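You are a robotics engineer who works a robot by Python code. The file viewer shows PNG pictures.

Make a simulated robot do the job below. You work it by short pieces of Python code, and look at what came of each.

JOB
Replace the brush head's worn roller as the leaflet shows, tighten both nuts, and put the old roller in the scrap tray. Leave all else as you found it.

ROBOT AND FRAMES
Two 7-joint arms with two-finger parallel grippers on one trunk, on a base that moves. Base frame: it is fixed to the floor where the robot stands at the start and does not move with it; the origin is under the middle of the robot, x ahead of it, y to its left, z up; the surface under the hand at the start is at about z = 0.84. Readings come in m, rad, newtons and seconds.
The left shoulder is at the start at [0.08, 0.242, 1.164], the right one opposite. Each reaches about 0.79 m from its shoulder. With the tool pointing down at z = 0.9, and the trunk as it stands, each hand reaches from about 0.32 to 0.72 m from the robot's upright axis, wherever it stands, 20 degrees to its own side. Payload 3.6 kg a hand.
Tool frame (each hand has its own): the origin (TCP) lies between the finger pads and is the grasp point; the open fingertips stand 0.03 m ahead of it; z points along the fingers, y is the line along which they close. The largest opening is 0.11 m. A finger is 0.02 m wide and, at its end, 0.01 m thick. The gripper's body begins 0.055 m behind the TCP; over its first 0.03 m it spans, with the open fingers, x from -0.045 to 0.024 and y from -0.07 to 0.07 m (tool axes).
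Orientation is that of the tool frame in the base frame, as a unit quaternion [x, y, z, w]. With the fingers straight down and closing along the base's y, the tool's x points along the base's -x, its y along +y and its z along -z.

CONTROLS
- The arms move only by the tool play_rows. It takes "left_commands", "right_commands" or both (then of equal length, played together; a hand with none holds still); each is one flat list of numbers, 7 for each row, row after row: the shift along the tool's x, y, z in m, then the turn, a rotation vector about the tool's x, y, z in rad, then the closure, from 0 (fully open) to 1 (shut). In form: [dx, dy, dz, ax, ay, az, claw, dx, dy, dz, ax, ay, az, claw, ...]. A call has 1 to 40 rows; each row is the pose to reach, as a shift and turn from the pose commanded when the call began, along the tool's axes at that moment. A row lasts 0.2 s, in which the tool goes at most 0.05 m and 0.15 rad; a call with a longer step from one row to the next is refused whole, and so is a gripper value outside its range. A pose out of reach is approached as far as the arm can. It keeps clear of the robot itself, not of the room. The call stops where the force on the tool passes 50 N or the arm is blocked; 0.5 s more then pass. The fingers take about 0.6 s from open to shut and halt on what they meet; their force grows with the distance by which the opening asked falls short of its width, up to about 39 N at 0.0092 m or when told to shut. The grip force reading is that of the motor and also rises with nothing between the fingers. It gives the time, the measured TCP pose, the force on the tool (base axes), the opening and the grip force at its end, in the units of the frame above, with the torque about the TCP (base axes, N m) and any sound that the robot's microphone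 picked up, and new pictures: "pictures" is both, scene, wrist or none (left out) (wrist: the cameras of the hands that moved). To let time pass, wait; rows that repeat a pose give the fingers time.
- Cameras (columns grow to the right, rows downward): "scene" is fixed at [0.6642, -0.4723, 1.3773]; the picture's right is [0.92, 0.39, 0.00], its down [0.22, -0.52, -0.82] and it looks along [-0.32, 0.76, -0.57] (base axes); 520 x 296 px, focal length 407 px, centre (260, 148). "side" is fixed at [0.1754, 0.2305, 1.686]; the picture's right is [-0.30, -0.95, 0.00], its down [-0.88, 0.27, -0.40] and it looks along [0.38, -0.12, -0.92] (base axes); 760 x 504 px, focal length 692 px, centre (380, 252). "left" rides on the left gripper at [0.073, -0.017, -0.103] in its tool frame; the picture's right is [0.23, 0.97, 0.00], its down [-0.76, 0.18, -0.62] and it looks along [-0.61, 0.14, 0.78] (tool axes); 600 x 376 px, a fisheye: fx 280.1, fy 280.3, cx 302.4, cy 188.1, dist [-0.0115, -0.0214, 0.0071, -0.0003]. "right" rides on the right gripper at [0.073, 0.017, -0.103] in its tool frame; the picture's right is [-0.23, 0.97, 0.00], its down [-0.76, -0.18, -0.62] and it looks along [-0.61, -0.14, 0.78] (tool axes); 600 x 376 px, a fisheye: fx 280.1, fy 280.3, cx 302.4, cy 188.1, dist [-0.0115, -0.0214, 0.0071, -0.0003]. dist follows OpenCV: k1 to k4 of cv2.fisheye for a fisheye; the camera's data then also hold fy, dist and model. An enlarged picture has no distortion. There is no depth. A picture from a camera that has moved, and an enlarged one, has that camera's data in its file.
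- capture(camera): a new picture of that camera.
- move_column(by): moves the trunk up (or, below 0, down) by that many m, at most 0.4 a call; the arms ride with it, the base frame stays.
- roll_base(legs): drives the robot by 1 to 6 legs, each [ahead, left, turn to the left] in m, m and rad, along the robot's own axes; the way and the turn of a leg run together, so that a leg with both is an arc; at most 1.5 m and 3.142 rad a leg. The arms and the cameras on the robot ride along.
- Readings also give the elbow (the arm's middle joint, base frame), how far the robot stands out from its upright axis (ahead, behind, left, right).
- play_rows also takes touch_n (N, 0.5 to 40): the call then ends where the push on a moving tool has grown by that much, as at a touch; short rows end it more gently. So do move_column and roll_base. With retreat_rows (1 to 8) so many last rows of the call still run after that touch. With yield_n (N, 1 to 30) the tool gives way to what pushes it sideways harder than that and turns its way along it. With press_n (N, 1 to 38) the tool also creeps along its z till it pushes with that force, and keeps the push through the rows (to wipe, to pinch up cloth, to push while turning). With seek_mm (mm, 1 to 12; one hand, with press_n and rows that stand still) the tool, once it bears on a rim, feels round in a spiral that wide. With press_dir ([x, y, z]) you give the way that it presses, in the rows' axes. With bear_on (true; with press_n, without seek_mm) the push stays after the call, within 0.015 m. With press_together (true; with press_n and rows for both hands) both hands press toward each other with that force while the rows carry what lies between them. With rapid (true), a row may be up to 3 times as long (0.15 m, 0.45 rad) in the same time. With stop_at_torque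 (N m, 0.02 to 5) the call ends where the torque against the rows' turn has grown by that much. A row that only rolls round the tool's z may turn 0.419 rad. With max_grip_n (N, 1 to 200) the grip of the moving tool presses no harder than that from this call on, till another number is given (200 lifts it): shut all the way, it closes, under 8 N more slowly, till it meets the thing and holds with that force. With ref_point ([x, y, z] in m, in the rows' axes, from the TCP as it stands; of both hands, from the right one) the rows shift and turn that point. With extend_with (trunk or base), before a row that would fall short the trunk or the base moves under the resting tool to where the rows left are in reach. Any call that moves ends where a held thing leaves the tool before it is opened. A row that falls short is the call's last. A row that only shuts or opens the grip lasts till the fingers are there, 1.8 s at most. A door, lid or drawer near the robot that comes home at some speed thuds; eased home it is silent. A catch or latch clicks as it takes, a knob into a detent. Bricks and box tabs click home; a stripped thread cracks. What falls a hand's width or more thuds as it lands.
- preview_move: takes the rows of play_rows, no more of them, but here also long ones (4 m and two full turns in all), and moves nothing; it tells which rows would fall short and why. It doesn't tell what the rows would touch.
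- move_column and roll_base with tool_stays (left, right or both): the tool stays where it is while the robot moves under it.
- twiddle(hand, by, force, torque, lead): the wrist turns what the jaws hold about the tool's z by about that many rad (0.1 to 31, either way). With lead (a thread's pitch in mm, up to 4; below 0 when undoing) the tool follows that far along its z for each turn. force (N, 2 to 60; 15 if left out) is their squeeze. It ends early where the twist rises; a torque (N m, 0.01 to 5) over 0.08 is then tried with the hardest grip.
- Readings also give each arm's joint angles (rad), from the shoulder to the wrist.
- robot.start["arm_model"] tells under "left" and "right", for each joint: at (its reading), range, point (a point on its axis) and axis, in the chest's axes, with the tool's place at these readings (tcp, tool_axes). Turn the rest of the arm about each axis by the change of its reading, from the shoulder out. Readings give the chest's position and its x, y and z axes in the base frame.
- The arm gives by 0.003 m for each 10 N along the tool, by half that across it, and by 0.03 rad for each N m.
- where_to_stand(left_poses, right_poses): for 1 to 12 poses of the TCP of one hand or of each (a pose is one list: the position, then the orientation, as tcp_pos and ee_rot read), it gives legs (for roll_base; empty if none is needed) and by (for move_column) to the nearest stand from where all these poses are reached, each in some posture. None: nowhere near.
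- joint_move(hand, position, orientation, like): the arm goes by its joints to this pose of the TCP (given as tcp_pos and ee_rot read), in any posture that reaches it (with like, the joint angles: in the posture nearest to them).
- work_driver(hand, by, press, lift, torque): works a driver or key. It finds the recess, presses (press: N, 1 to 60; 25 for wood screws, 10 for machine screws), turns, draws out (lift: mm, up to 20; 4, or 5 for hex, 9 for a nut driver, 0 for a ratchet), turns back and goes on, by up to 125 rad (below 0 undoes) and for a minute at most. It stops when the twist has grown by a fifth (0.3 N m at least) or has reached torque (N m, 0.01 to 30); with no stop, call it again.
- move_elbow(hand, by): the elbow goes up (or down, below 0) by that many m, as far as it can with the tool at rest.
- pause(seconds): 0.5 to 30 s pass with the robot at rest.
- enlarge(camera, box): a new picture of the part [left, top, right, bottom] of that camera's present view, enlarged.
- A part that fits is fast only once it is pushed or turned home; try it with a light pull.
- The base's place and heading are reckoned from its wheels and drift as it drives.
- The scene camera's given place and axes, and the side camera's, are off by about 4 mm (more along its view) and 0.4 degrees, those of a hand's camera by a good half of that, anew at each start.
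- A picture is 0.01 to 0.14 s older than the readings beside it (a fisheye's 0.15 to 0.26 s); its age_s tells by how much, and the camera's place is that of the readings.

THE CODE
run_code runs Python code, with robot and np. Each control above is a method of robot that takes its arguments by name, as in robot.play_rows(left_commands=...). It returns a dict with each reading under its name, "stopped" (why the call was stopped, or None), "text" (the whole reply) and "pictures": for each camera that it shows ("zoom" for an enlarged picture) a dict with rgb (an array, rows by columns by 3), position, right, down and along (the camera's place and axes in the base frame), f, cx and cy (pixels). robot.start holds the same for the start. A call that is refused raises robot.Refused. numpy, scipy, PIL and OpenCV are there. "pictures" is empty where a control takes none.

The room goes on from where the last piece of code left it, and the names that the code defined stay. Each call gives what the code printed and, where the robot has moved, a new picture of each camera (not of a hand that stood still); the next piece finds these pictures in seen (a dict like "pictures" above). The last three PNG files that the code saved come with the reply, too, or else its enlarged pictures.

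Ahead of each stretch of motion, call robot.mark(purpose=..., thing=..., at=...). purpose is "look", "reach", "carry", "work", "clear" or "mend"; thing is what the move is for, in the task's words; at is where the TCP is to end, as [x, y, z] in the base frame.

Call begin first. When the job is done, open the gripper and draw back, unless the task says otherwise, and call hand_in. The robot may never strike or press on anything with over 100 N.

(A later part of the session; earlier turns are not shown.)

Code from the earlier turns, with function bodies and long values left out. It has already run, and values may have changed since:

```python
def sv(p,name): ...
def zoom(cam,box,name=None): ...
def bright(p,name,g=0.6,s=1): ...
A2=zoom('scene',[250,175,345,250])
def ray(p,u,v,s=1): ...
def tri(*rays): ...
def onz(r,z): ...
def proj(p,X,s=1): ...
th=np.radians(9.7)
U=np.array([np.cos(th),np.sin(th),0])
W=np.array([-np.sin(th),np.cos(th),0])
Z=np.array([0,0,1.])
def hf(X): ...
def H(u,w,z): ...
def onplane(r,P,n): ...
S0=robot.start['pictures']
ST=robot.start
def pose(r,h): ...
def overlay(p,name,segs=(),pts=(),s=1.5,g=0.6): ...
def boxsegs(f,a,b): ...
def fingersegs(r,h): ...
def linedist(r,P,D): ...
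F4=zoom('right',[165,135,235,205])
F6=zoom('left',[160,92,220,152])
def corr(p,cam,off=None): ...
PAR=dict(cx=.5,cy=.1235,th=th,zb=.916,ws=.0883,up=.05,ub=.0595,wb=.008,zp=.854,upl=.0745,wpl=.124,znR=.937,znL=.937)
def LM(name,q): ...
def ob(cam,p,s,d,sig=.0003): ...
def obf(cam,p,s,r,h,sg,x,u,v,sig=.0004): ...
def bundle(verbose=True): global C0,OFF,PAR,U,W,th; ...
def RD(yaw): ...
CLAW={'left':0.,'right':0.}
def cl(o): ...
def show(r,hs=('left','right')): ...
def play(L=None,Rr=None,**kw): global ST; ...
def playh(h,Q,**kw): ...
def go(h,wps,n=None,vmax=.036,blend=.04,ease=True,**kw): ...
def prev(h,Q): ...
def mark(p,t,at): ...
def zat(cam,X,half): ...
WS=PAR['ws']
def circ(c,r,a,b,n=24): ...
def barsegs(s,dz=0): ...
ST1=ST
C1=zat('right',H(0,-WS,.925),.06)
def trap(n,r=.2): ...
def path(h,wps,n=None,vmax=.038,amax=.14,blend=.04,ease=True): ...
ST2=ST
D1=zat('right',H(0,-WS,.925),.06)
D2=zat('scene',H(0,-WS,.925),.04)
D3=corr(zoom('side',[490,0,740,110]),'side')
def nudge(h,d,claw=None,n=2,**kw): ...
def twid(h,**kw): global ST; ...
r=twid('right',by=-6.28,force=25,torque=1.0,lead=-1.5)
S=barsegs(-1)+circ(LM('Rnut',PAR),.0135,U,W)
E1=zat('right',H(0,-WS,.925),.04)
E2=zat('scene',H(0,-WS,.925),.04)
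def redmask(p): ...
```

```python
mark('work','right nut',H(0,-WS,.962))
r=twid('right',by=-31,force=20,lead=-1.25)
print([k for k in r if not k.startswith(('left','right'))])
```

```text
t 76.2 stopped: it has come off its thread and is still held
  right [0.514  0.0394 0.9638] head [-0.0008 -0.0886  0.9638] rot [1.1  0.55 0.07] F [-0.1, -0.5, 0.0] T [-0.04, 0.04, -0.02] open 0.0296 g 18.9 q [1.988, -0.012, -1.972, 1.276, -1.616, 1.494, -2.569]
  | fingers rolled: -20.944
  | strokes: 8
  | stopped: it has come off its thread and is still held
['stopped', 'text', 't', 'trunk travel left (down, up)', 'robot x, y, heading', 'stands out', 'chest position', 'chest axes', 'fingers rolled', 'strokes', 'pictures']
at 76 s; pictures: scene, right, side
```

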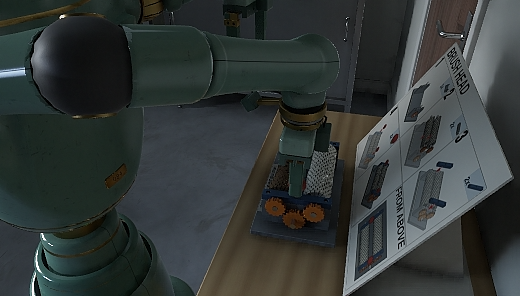

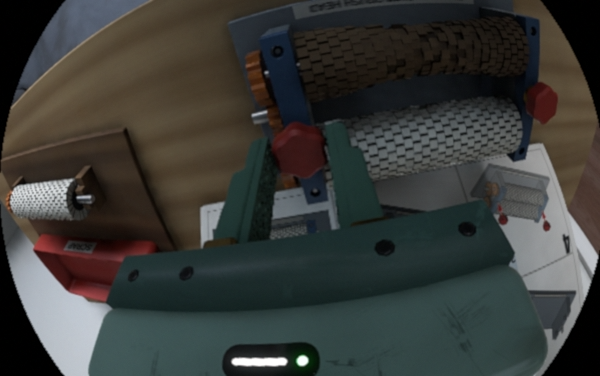

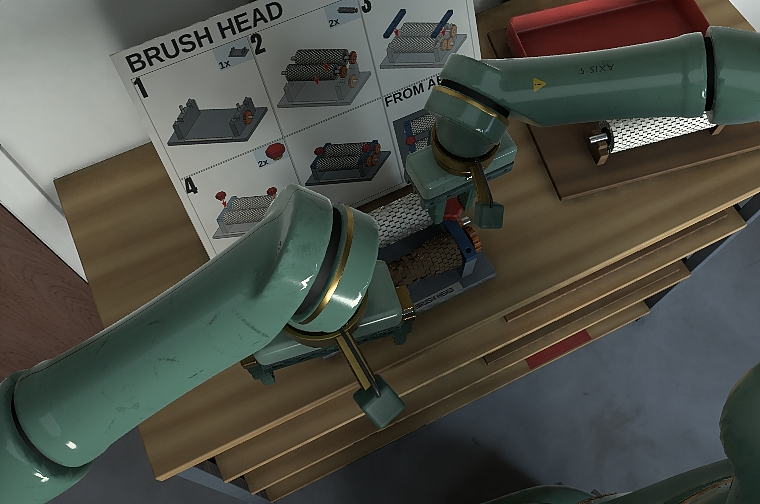

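```python
ST_nutR_off=ST
S=barsegs(-1)+circ(LM('Rnut',PAR)+.010*Z,.0135,U,W)+fingersegs(ST,'right')
E3=zat('right',H(0,-WS,.925),.065);overlay(E3,'z1.png',S,s=1.7)
E4=zat('scene',H(0,-WS,.925),.04);overlay(E4,'z2.png',S,s=2.4)
for uv,u in [((146,461),-1),((815,576),1)]:
    print(hf(onplane(ray(corr(A2,'scene'),*uv,2),H(0,-PAR['wpl'],0),W)))
```

```text
[-0.0742 -0.1237  0.8426]
[ 0.0744 -0.1237  0.8425]
at 76 s; pictures: z1.png, z2.png
```

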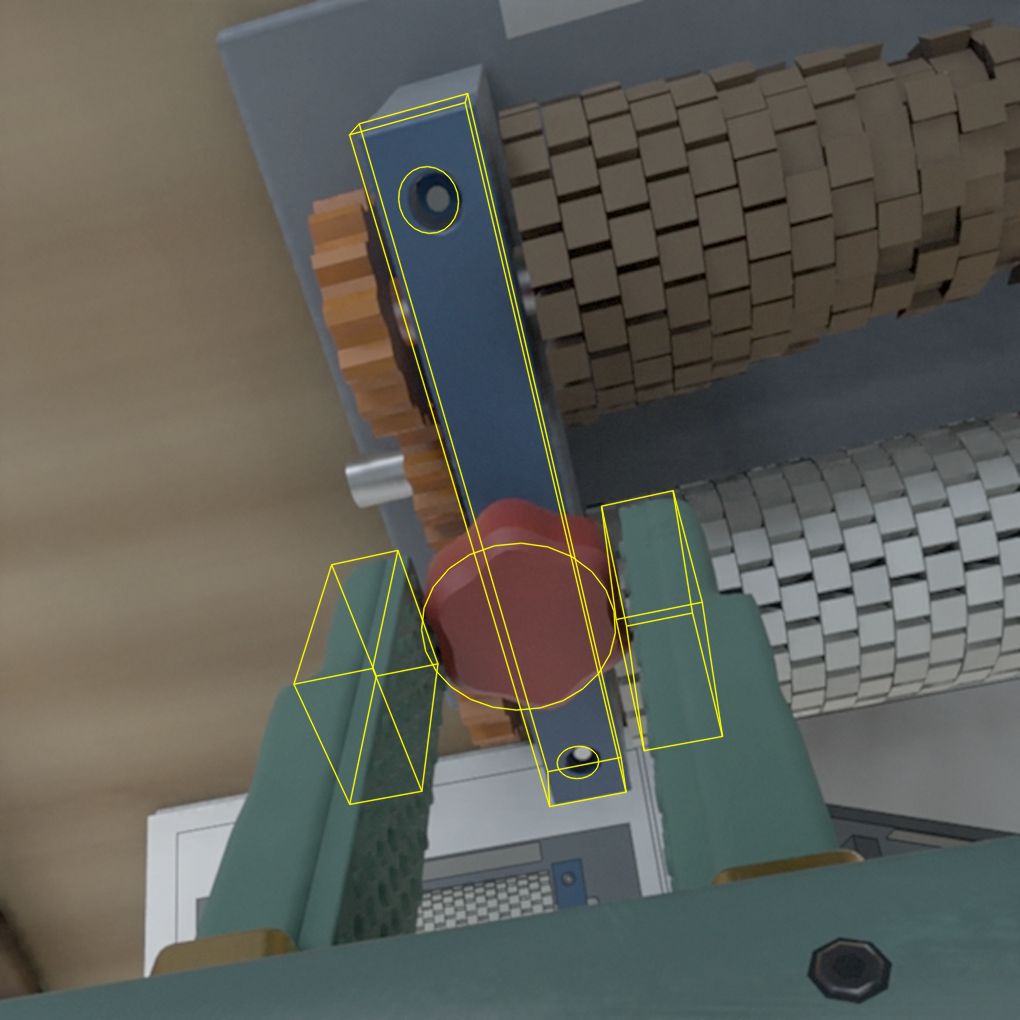

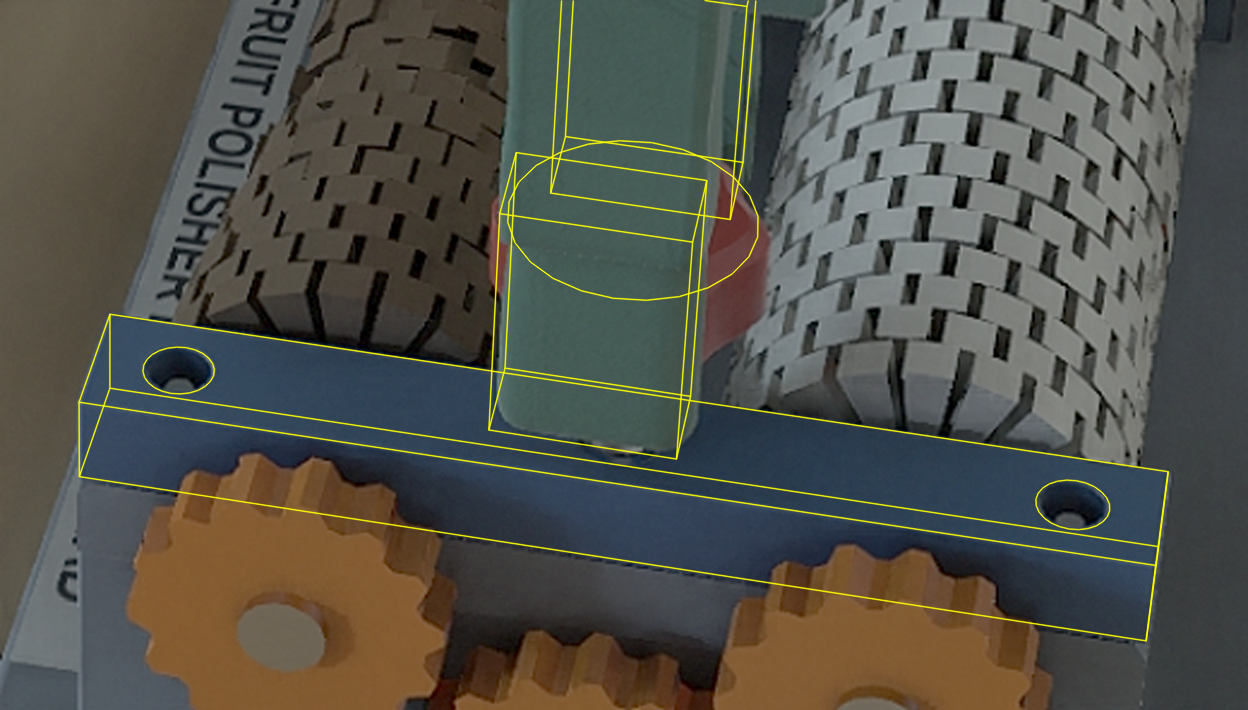

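```python
ZT=.8425
CLAW['right']=cl(.0245)
P,R=pose(ST,'right')
NR=H(-.04,-.222,ZT+.042)
mark('carry','right nut',NR)
r=go('right',[(P+.03*Z,None,None),(H(-.04,-.222,.975),None,None),(NR+.006*Z,None,None)],vmax=.025,blend=.03)
```

```text
t 79.3 stopped: None
  right [ 0.4979 -0.0992  0.8907] head [-0.04   -0.2225  0.8907] rot [1.1  0.55 0.07] F [-0.2, 1.1, 0.8] T [0.02, 0.02, 0.01] open 0.0296 g 18.5 q [1.923, 0.382, -2.087, 1.653, -1.765, 1.299, -2.491]
  | right joints allow a turn about the tool's z of: [5.934, -0.524]
at 79 s; pictures: scene, right, side
```

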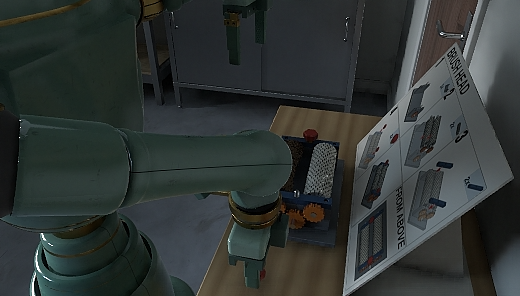

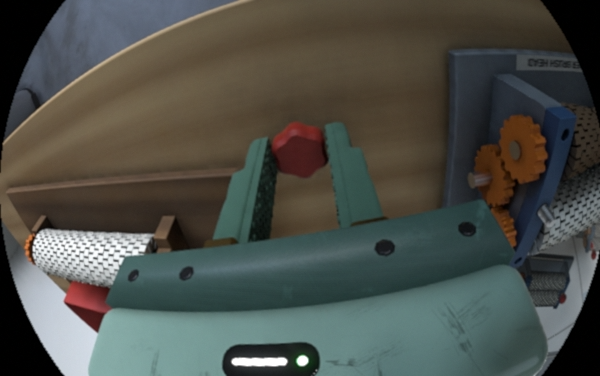

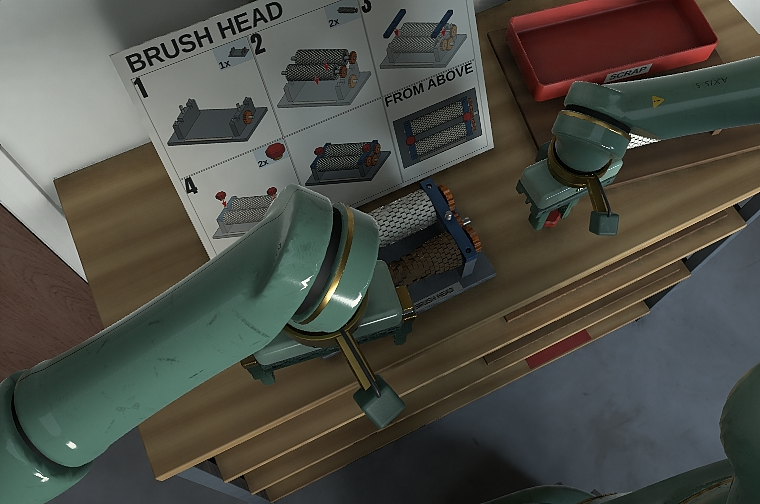

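```python
r=nudge('right',(0,0,-.010),n=6,touch_n=2.5)
S=barsegs(-1)
G1=zat('side',H(0,-WS,.915),.03);overlay(G1,'z1.png',S,s=1.4)
G2=zat('right',H(0,-WS,.90),.06);overlay(G2,'z2.png',S,s=1.6)
G3=zat('scene',NR-.03*Z,.03);overlay(G3,'z3.png',fingersegs(ST,'right'),s=2)
```

```text
t 81.0 stopped: None
  right [ 0.4985 -0.0985  0.8801] head [-0.0393 -0.2219  0.8801] rot [1.1  0.55 0.07] F [0.1, 0.3, -0.3] T [-0.02, 0.0, 0.0] open 0.0296 g 18.7 q [1.902, 0.375, -2.093, 1.641, -1.775, 1.283, -2.484]
  | right joints allow a turn about the tool's z of: [5.934, -0.524]
at 81 s; pictures: scene, right, side, z1.png, z2.png, z3.png
```

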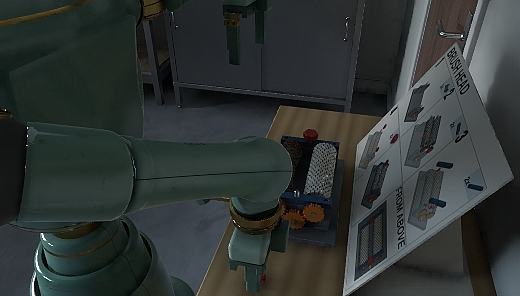

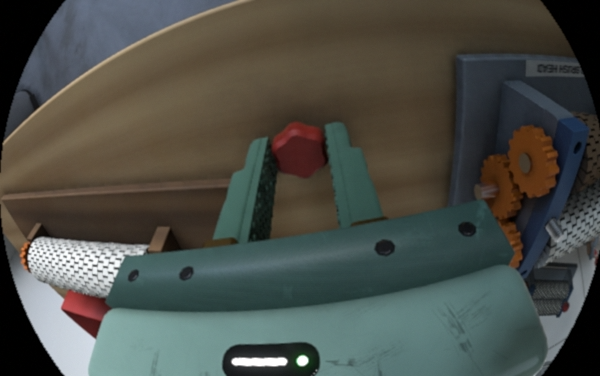

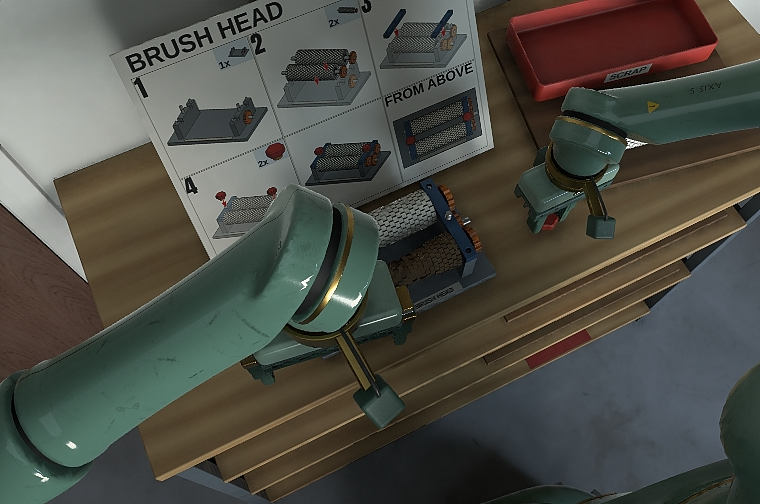

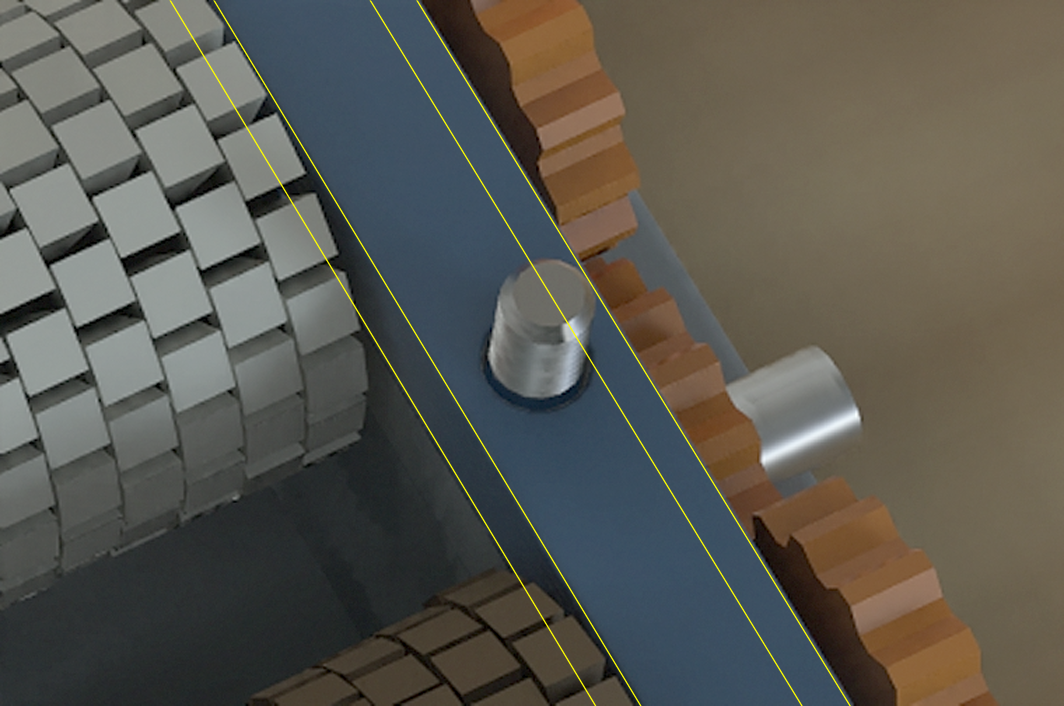

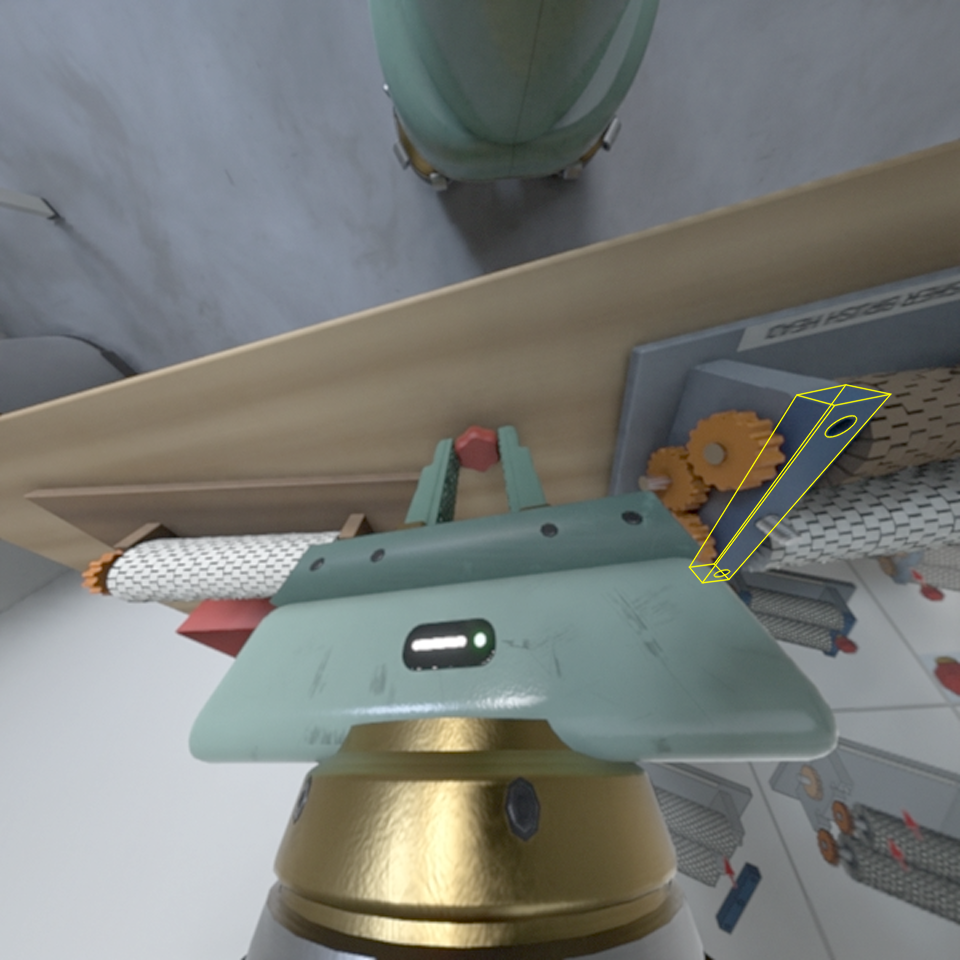

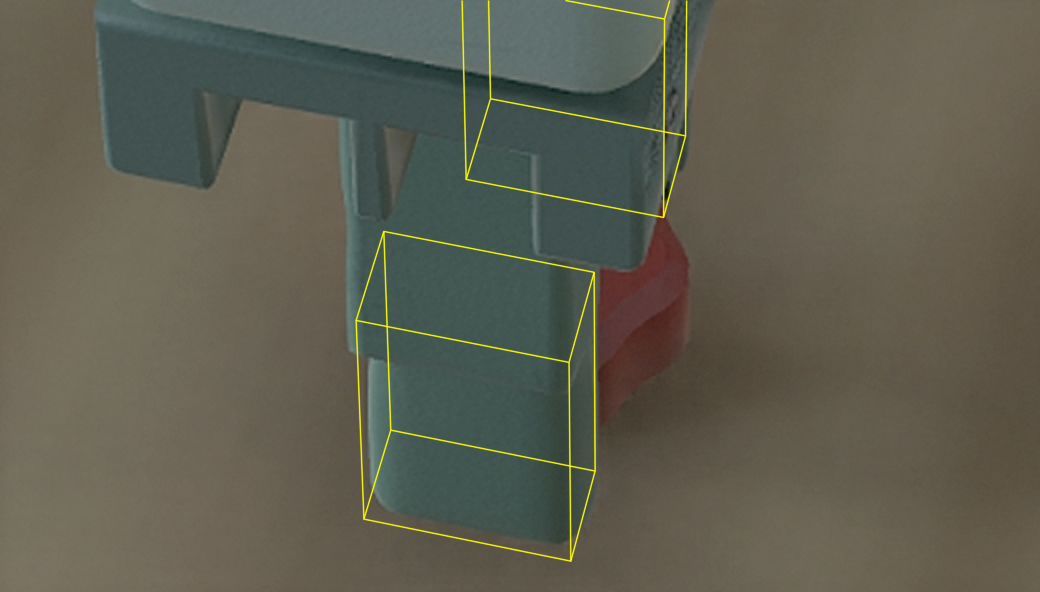

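```python
r=nudge('right',(0,0,-.006),n=6,touch_n=2.5)
G4=zat('right',pose(ST,'right')[0]-.03*Z,.04);overlay(G4,'z1.png',fingersegs(ST,'right'),s=1.2)
```

```text
t 82.1 stopped: stopped in row 3 (right hand): the force on the tool changed by as much as was asked; the commanded pose now lies on the row's line, as far along as the tool got
  right [ 0.4988 -0.0981  0.8795] head [-0.0389 -0.2215  0.8795] rot [1.1  0.55 0.07] F [-0.3, -0.6, 0.9] T [0.01, 0.02, 0.0] open 0.0296 g 18.9 q [1.899, 0.374, -2.094, 1.639, -1.777, 1.281, -2.484]
  | right joints allow a turn about the tool's z of: [5.934, -0.524]
  | stopped in row 3 (right hand): the force on the tool changed by as much as was asked; the commanded pose now lies on the row's line, as far along as the tool got
at 82 s; pictures: scene, side, z1.png
```

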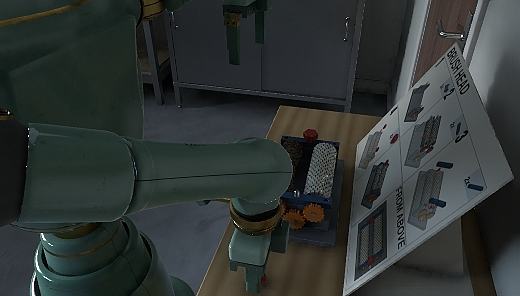

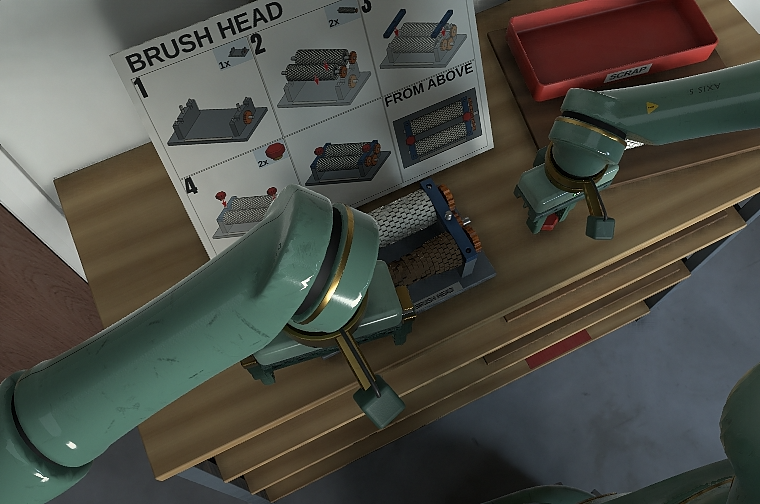

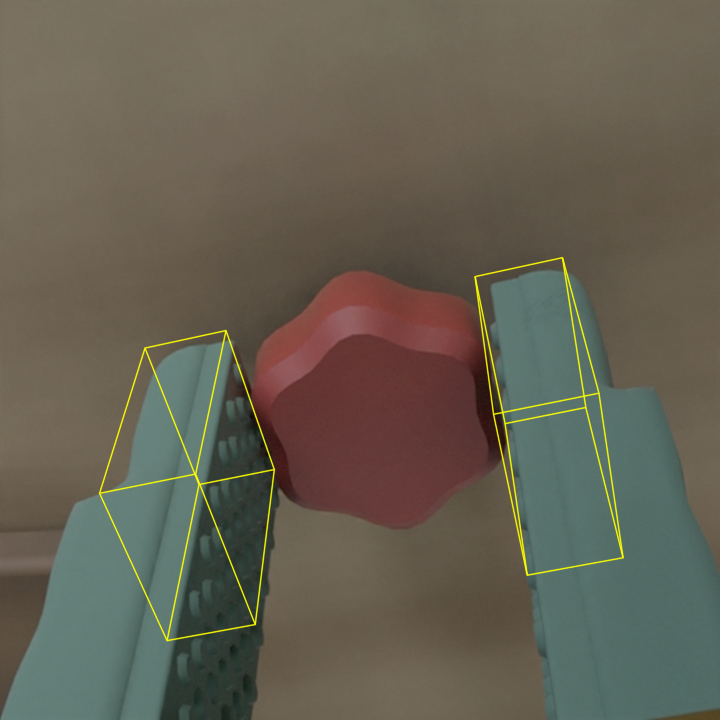

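```python
ST_nutR_down=ST
G5=corr(zoom('right',[480,120,560,200]),'right');overlay(G5,'z3.png',s=1.3)
P,R=pose(ST,'right')
mark('clear','right nut',P+.03*Z)
Q=np.array([[0,0,0,0,0,0,cl(.034)],[0,0,0,0,0,0,cl(.044)]])
playh('right',Q)
tgt=H(-.0005,-WS,.954)
mark('reach','right bar',tgt)
r=go('right',[(P+.035*Z,None,None),(H(-.035,-.205,.985),RD(th),None),(H(-.0005,-WS,.99),None,cl(.028)),(tgt,None,None)],vmax=.028,blend=.03)
S=barsegs(-1)+fingersegs(ST,'right')
G6=zat('right',H(0,-WS,.915),.065);overlay(G6,'z1.png',S,s=1.7)
G7=zat('side',H(0,-WS,.915),.035);overlay(G7,'z2.png',S,s=1.4)
```

```text
t 83.1 stopped: None
  right [ 0.4989 -0.0984  0.8794] head [-0.0388 -0.2219  0.8794] rot [1.09 0.67 0.07] F [-0.2, 0.1, 0.2] T [-0.01, -0.02, 0.01] open 0.0443 g 0.1 q [1.899, 0.374, -2.094, 1.637, -1.775, 1.281, -2.485]
  | left_mean force: [-0.03, 0.17, -0.26]
  | right_mean force: [-0.01, -0.2, 0.35]
  | right joints allow a turn about the tool's z of: [5.934, -0.524]
t 86.1 stopped: None
  right [0.5145 0.0399 0.9539] head [-0.0002 -0.0882  0.9539] rot [-0.09 -0.24 -0.05] F [-0.6, 0.8, -1.2] T [0.03, -0.02, 0.01] open 0.0285 g 0.1 q [1.97, -0.023, -1.979, 1.279, -1.649, 1.491, -2.545]
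  | right joints allow a turn about the tool's z of: [5.585, -0.349]
at 86 s; pictures: scene, right, side, z3.png, z1.png, z2.png
```

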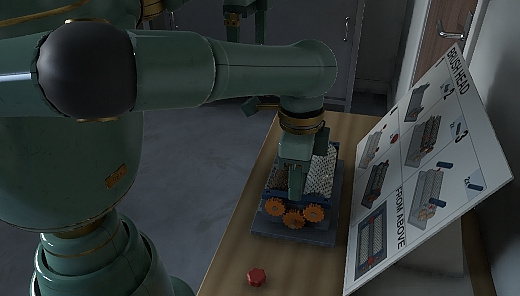

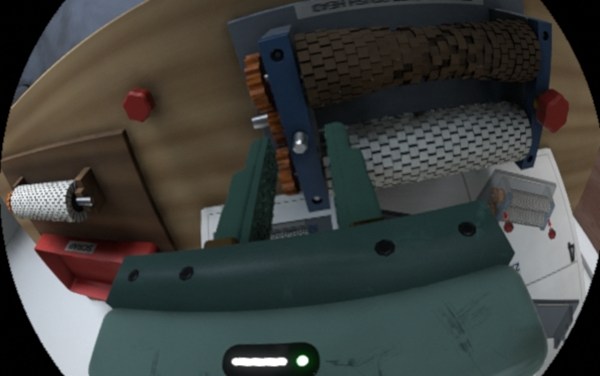

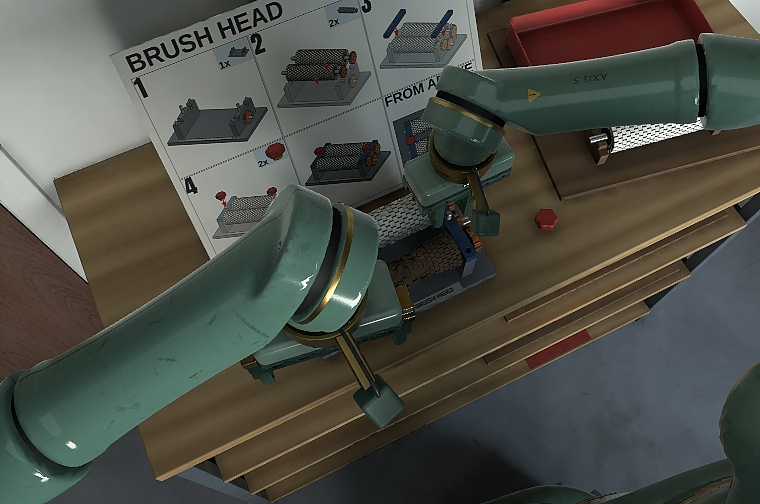

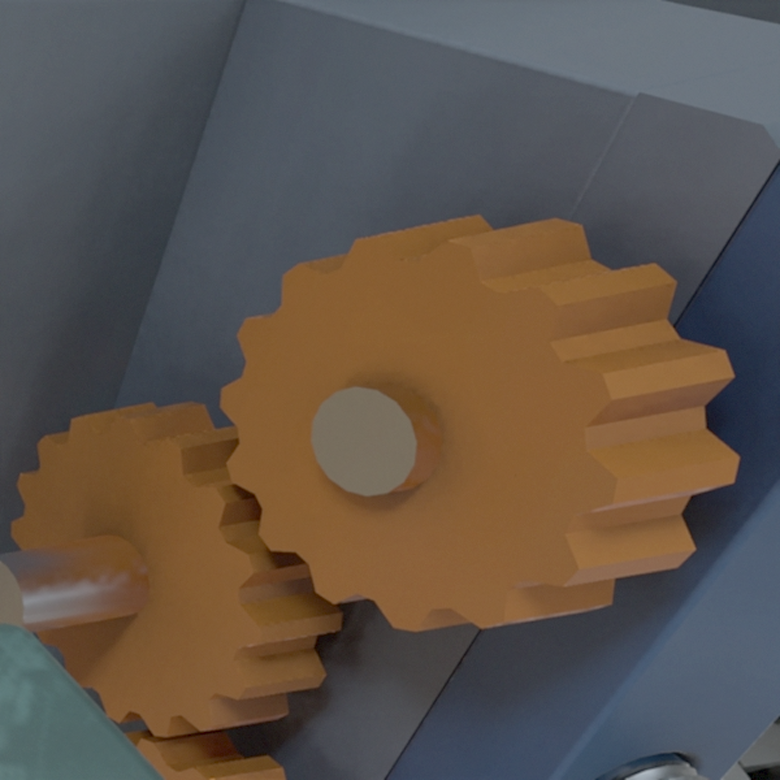

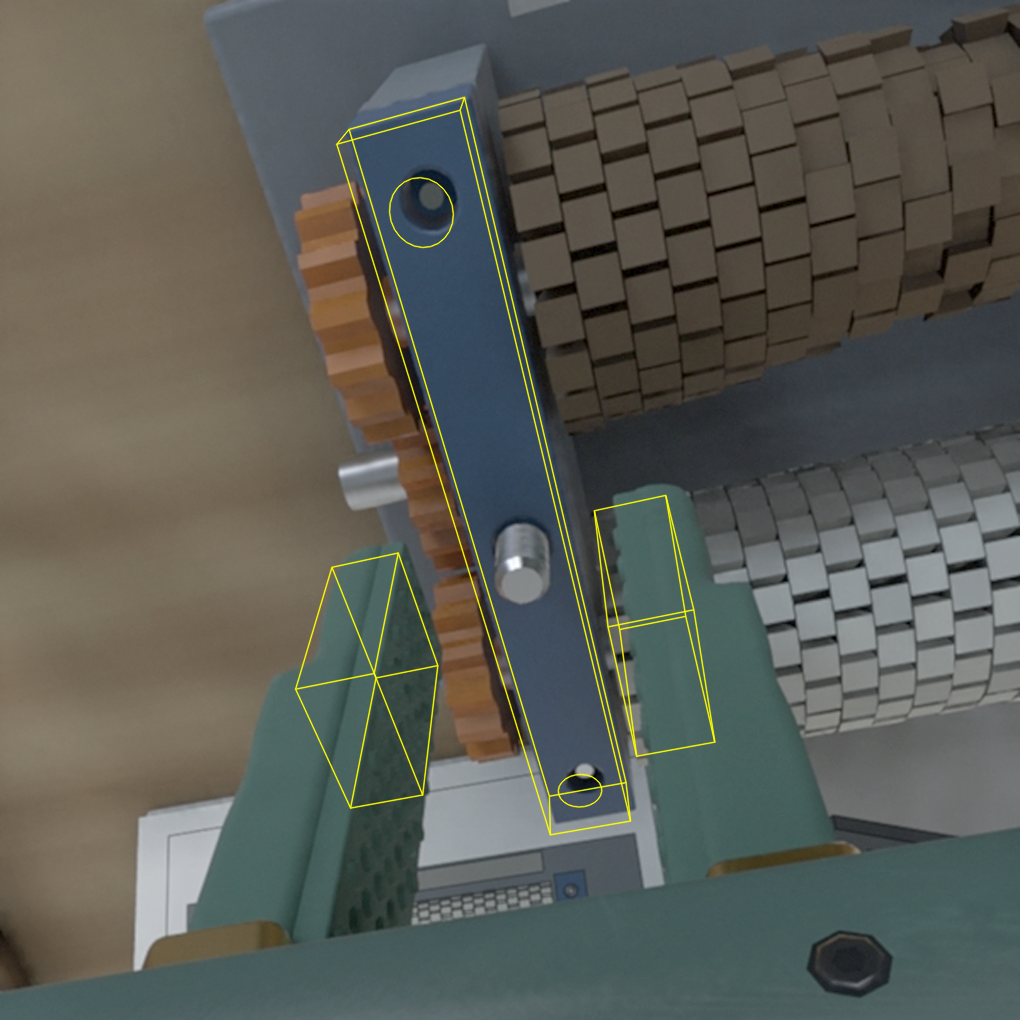

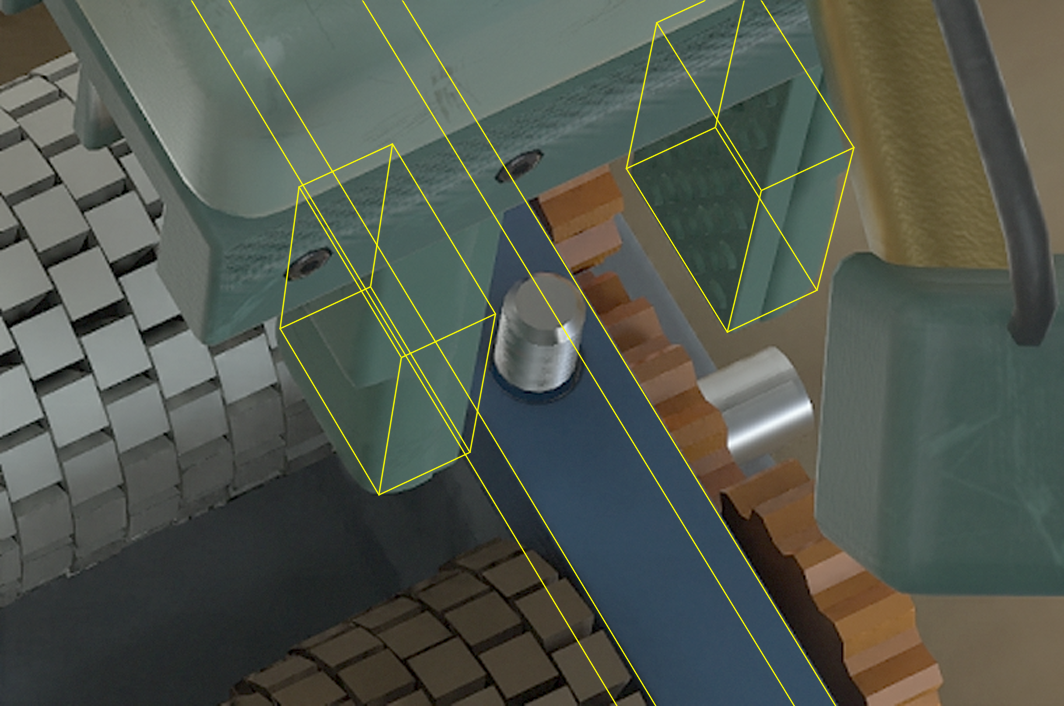

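```python
X,e=tri(ray(G5,363,441,1.3),ray(E4,281,636,2.4));print('axle end',hf(X),e)
o,d=ray(G1,552,292,1.4);print('stud top',hf(tri((o,d),(H(0,-WS,0),Z))[0]))
mark('reach','right bar',H(-.0005,-WS,.9365))
r=nudge('right',(0,0,-.0174),n=5,touch_n=3)
S=barsegs(-1)+fingersegs(ST,'right')
G6=zat('scene',H(0,-WS,.91),.04);overlay(G6,'z1.png',S,s=2.2)
G7=zat('side',H(0,-WS,.915),.035);overlay(G7,'z2.png',S,s=1.4)
G8=zat('scene',H(-.039,-.222,.855),.022);overlay(G8,'z3.png',circ(H(-.0388,-.2219,ZT+.0209),.0135,U,W),s=1.5)
```

```text
axle end [-0.0335 -0.1096  0.8963] [0. 0.]
stud top [-0.0001 -0.0879  0.926 ]
t 87.4 stopped: None
  right [0.5138 0.0399 0.9372] head [-0.0009 -0.088   0.9372] rot [-0.09 -0.24 -0.04] F [1.1, -0.8, 0.2] T [-0.02, 0.01, 0.03] open 0.0285 g 0.1 q [1.939, -0.026, -1.991, 1.276, -1.663, 1.463, -2.529]
  | right joints allow a turn about the tool's z of: [5.585, -0.349]
at 87 s; pictures: scene, right, side, z1.png, z2.png, z3.png
```

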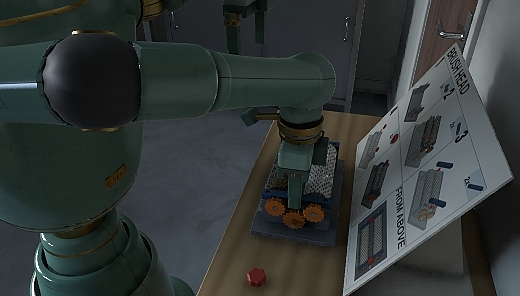

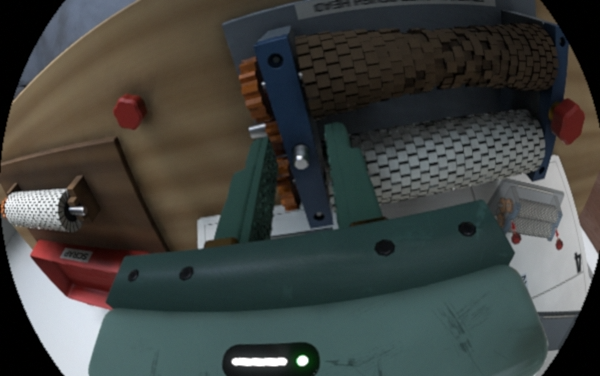

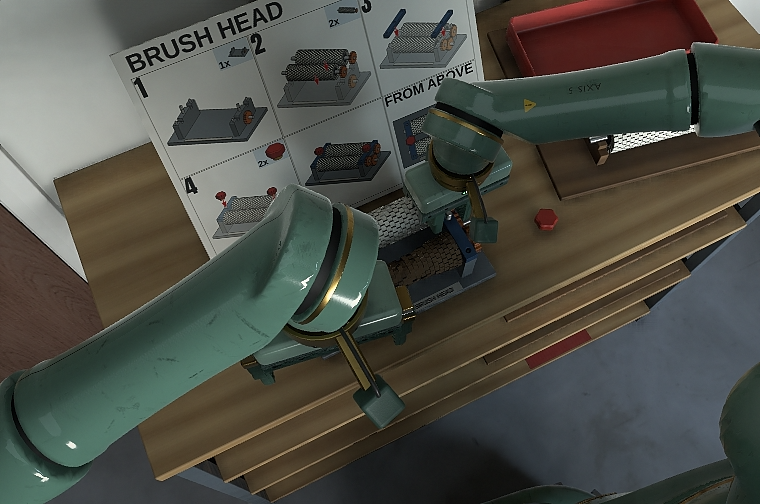

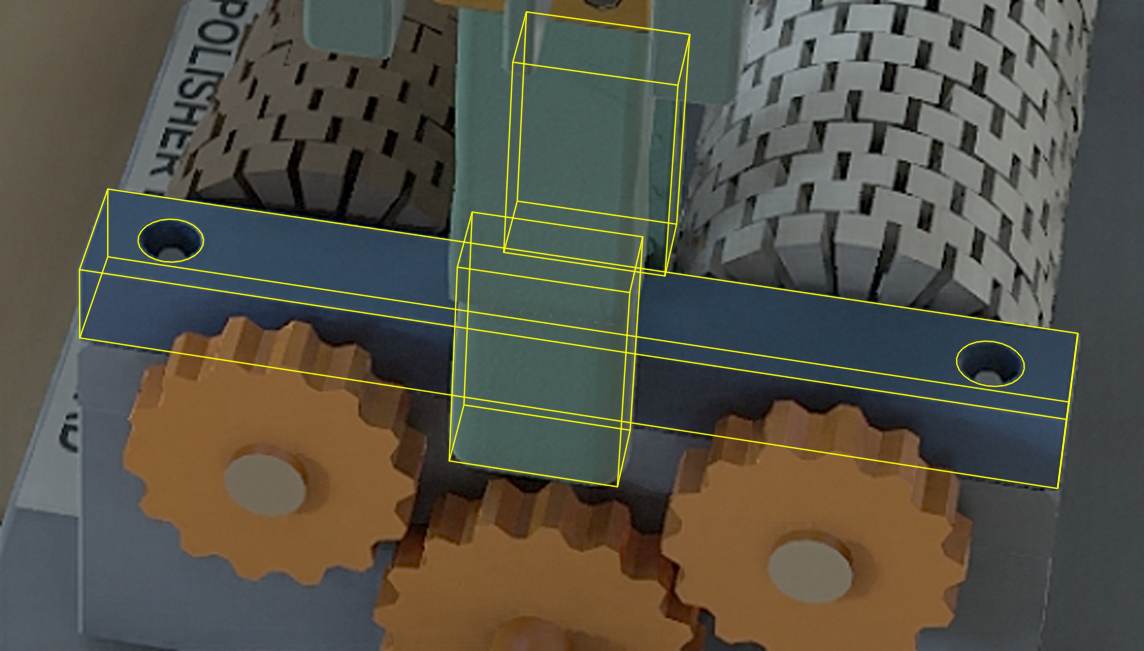

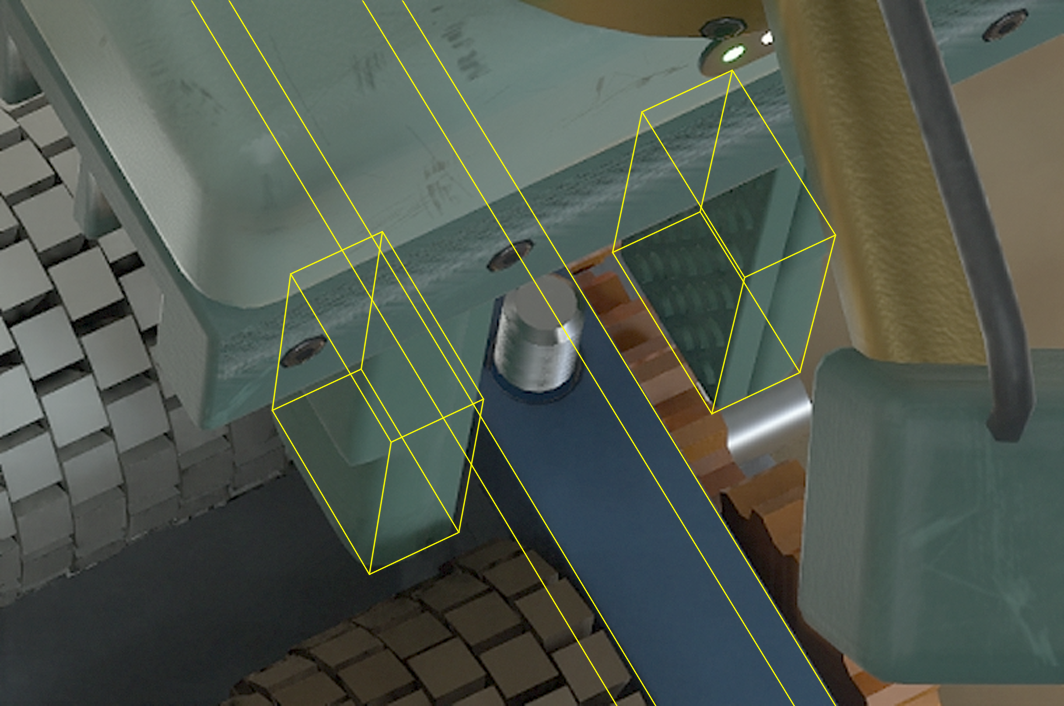

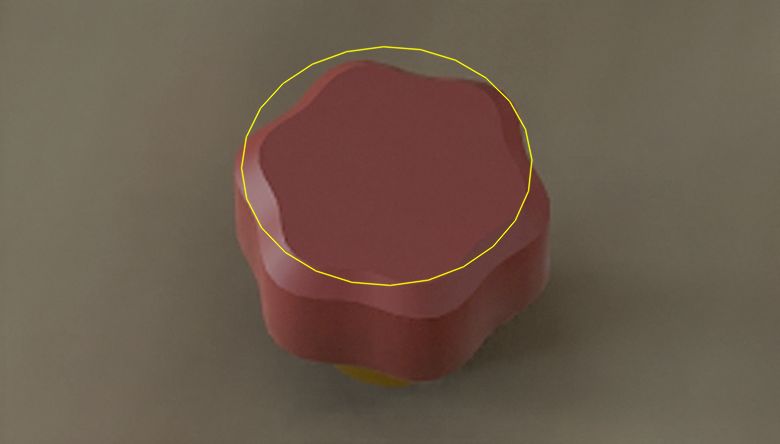

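```python
Q=np.array([[0,0,.0012,0,0,0,cl(.022)],[0,0,.0013,0,0,0,cl(.016)],[0,0,.0013,0,0,0,1.]])
r=playh('right',Q,max_grip_n=30)
ST_barR_on=ST
S=barsegs(-1)+fingersegs(ST,'right')
BR0=corr(zoom('right',[215,20,385,240]),'right');overlay(BR0,'z1.png',S,s=1.6)
```

```text
t 88.3 stopped: None
  right [0.5146 0.0408 0.9348] head [ 0.     -0.0873  0.9348] rot [-0.09 -0.24 -0.05] F [-0.2, 1.2, 0.9] T [0.0, -0.03, 0.02] open 0.0151 g 26.2 q [1.936, -0.03, -1.993, 1.269, -1.663, 1.461, -2.531]
  | right joints allow a turn about the tool's z of: [5.585, -0.349]
at 88 s; pictures: scene, right, side, z1.png
```

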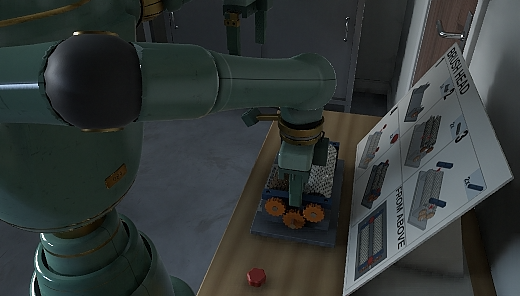

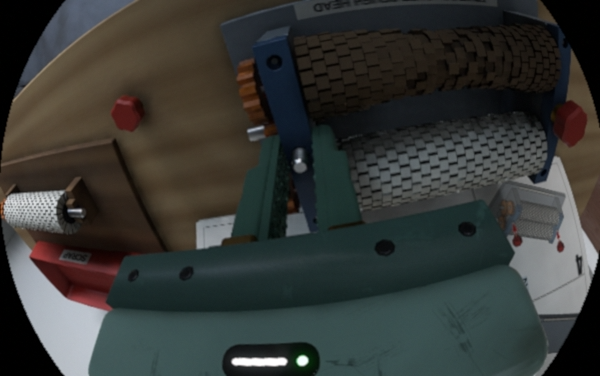

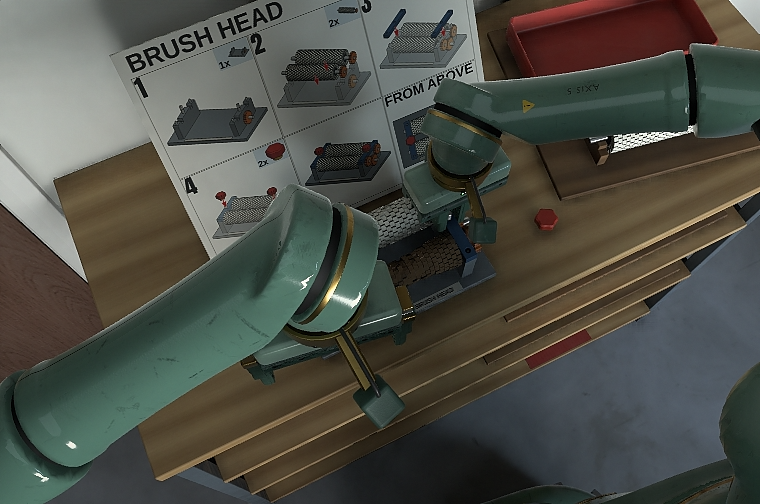

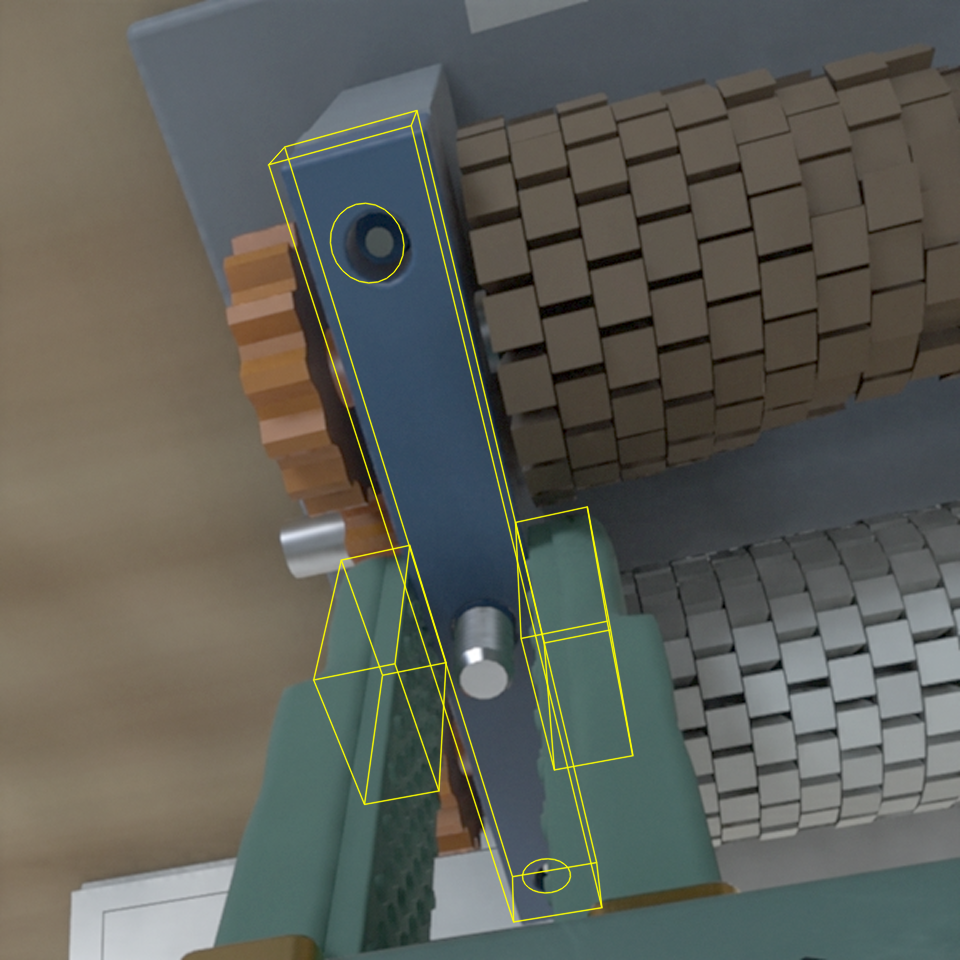

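```python
def camtool(p,r,h):
    P,R=pose(r,h);p=p.get('raw',p);return (p['position']-P)@R*1000,np.array(p['along'])@R
for p,r in [(BR0,ST),(C1,ST1),(D1,ST2),(E3,ST_nutR_off),(G4,ST_nutR_down),(F4,robot.start),(S0['right'],robot.start),(seen['right'],ST)]: print(camtool(p,r,'right'))
print(camtool(F6,robot.start,'left'))
BRt=H(0,-.168,.8740)
mark('carry','right bar',BRt)
r=nudge('right',(0,0,.032),n=7,touch_n=8)
S=barsegs(-1,.032)+fingersegs(ST,'right')
G6=zat('scene',H(0,-WS,.92),.045);overlay(G6,'z1.png',S,s=2.2)
```

```text
(array([  74.2694,   17.6022, -104.3254]), array([-0.6059, -0.1405,  0.783 ]))
(array([  74.4499,   17.9223, -103.9   ]), array([-0.6071, -0.1432,  0.7816]))
(array([  74.4907,   15.9622, -102.382 ]), array([-0.6066, -0.1414,  0.7823]))
(array([  73.2428,   18.3536, -102.286 ]), array([-0.6063, -0.1395,  0.7829]))
(array([  73.1335,   17.8374, -102.7975]), array([-0.6059, -0.1408,  0.783 ]))
(array([  74.7053,   17.    , -102.5508]), array([-0.6083, -0.1421,  0.7809]))
(array([  74.7053,   17.    , -102.5508]), array([-0.6083, -0.1421,  0.7809]))
(array([  74.2694,   17.6022, -104.3254]), array([-0.6059, -0.1405,  0.783 ]))
(array([  74.7429,  -17.4588, -103.9159]), array([-0.6079,  0.1397,  0.7816]))
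t 90.3 stopped: None
  right [0.5143 0.0395 0.9665] head [-0.0005 -0.0885  0.9665] rot [-0.1  -0.12 -0.05] F [-0.5, -0.3, 0.0] T [-0.05, 0.0, -0.01] open 0.015 g 27.1 q [1.995, -0.021, -1.97, 1.278, -1.637, 1.515, -2.56]
  | right joints allow a turn about the tool's z of: [5.585, -0.349]
at 90 s; pictures: scene, right, side, z1.png
```

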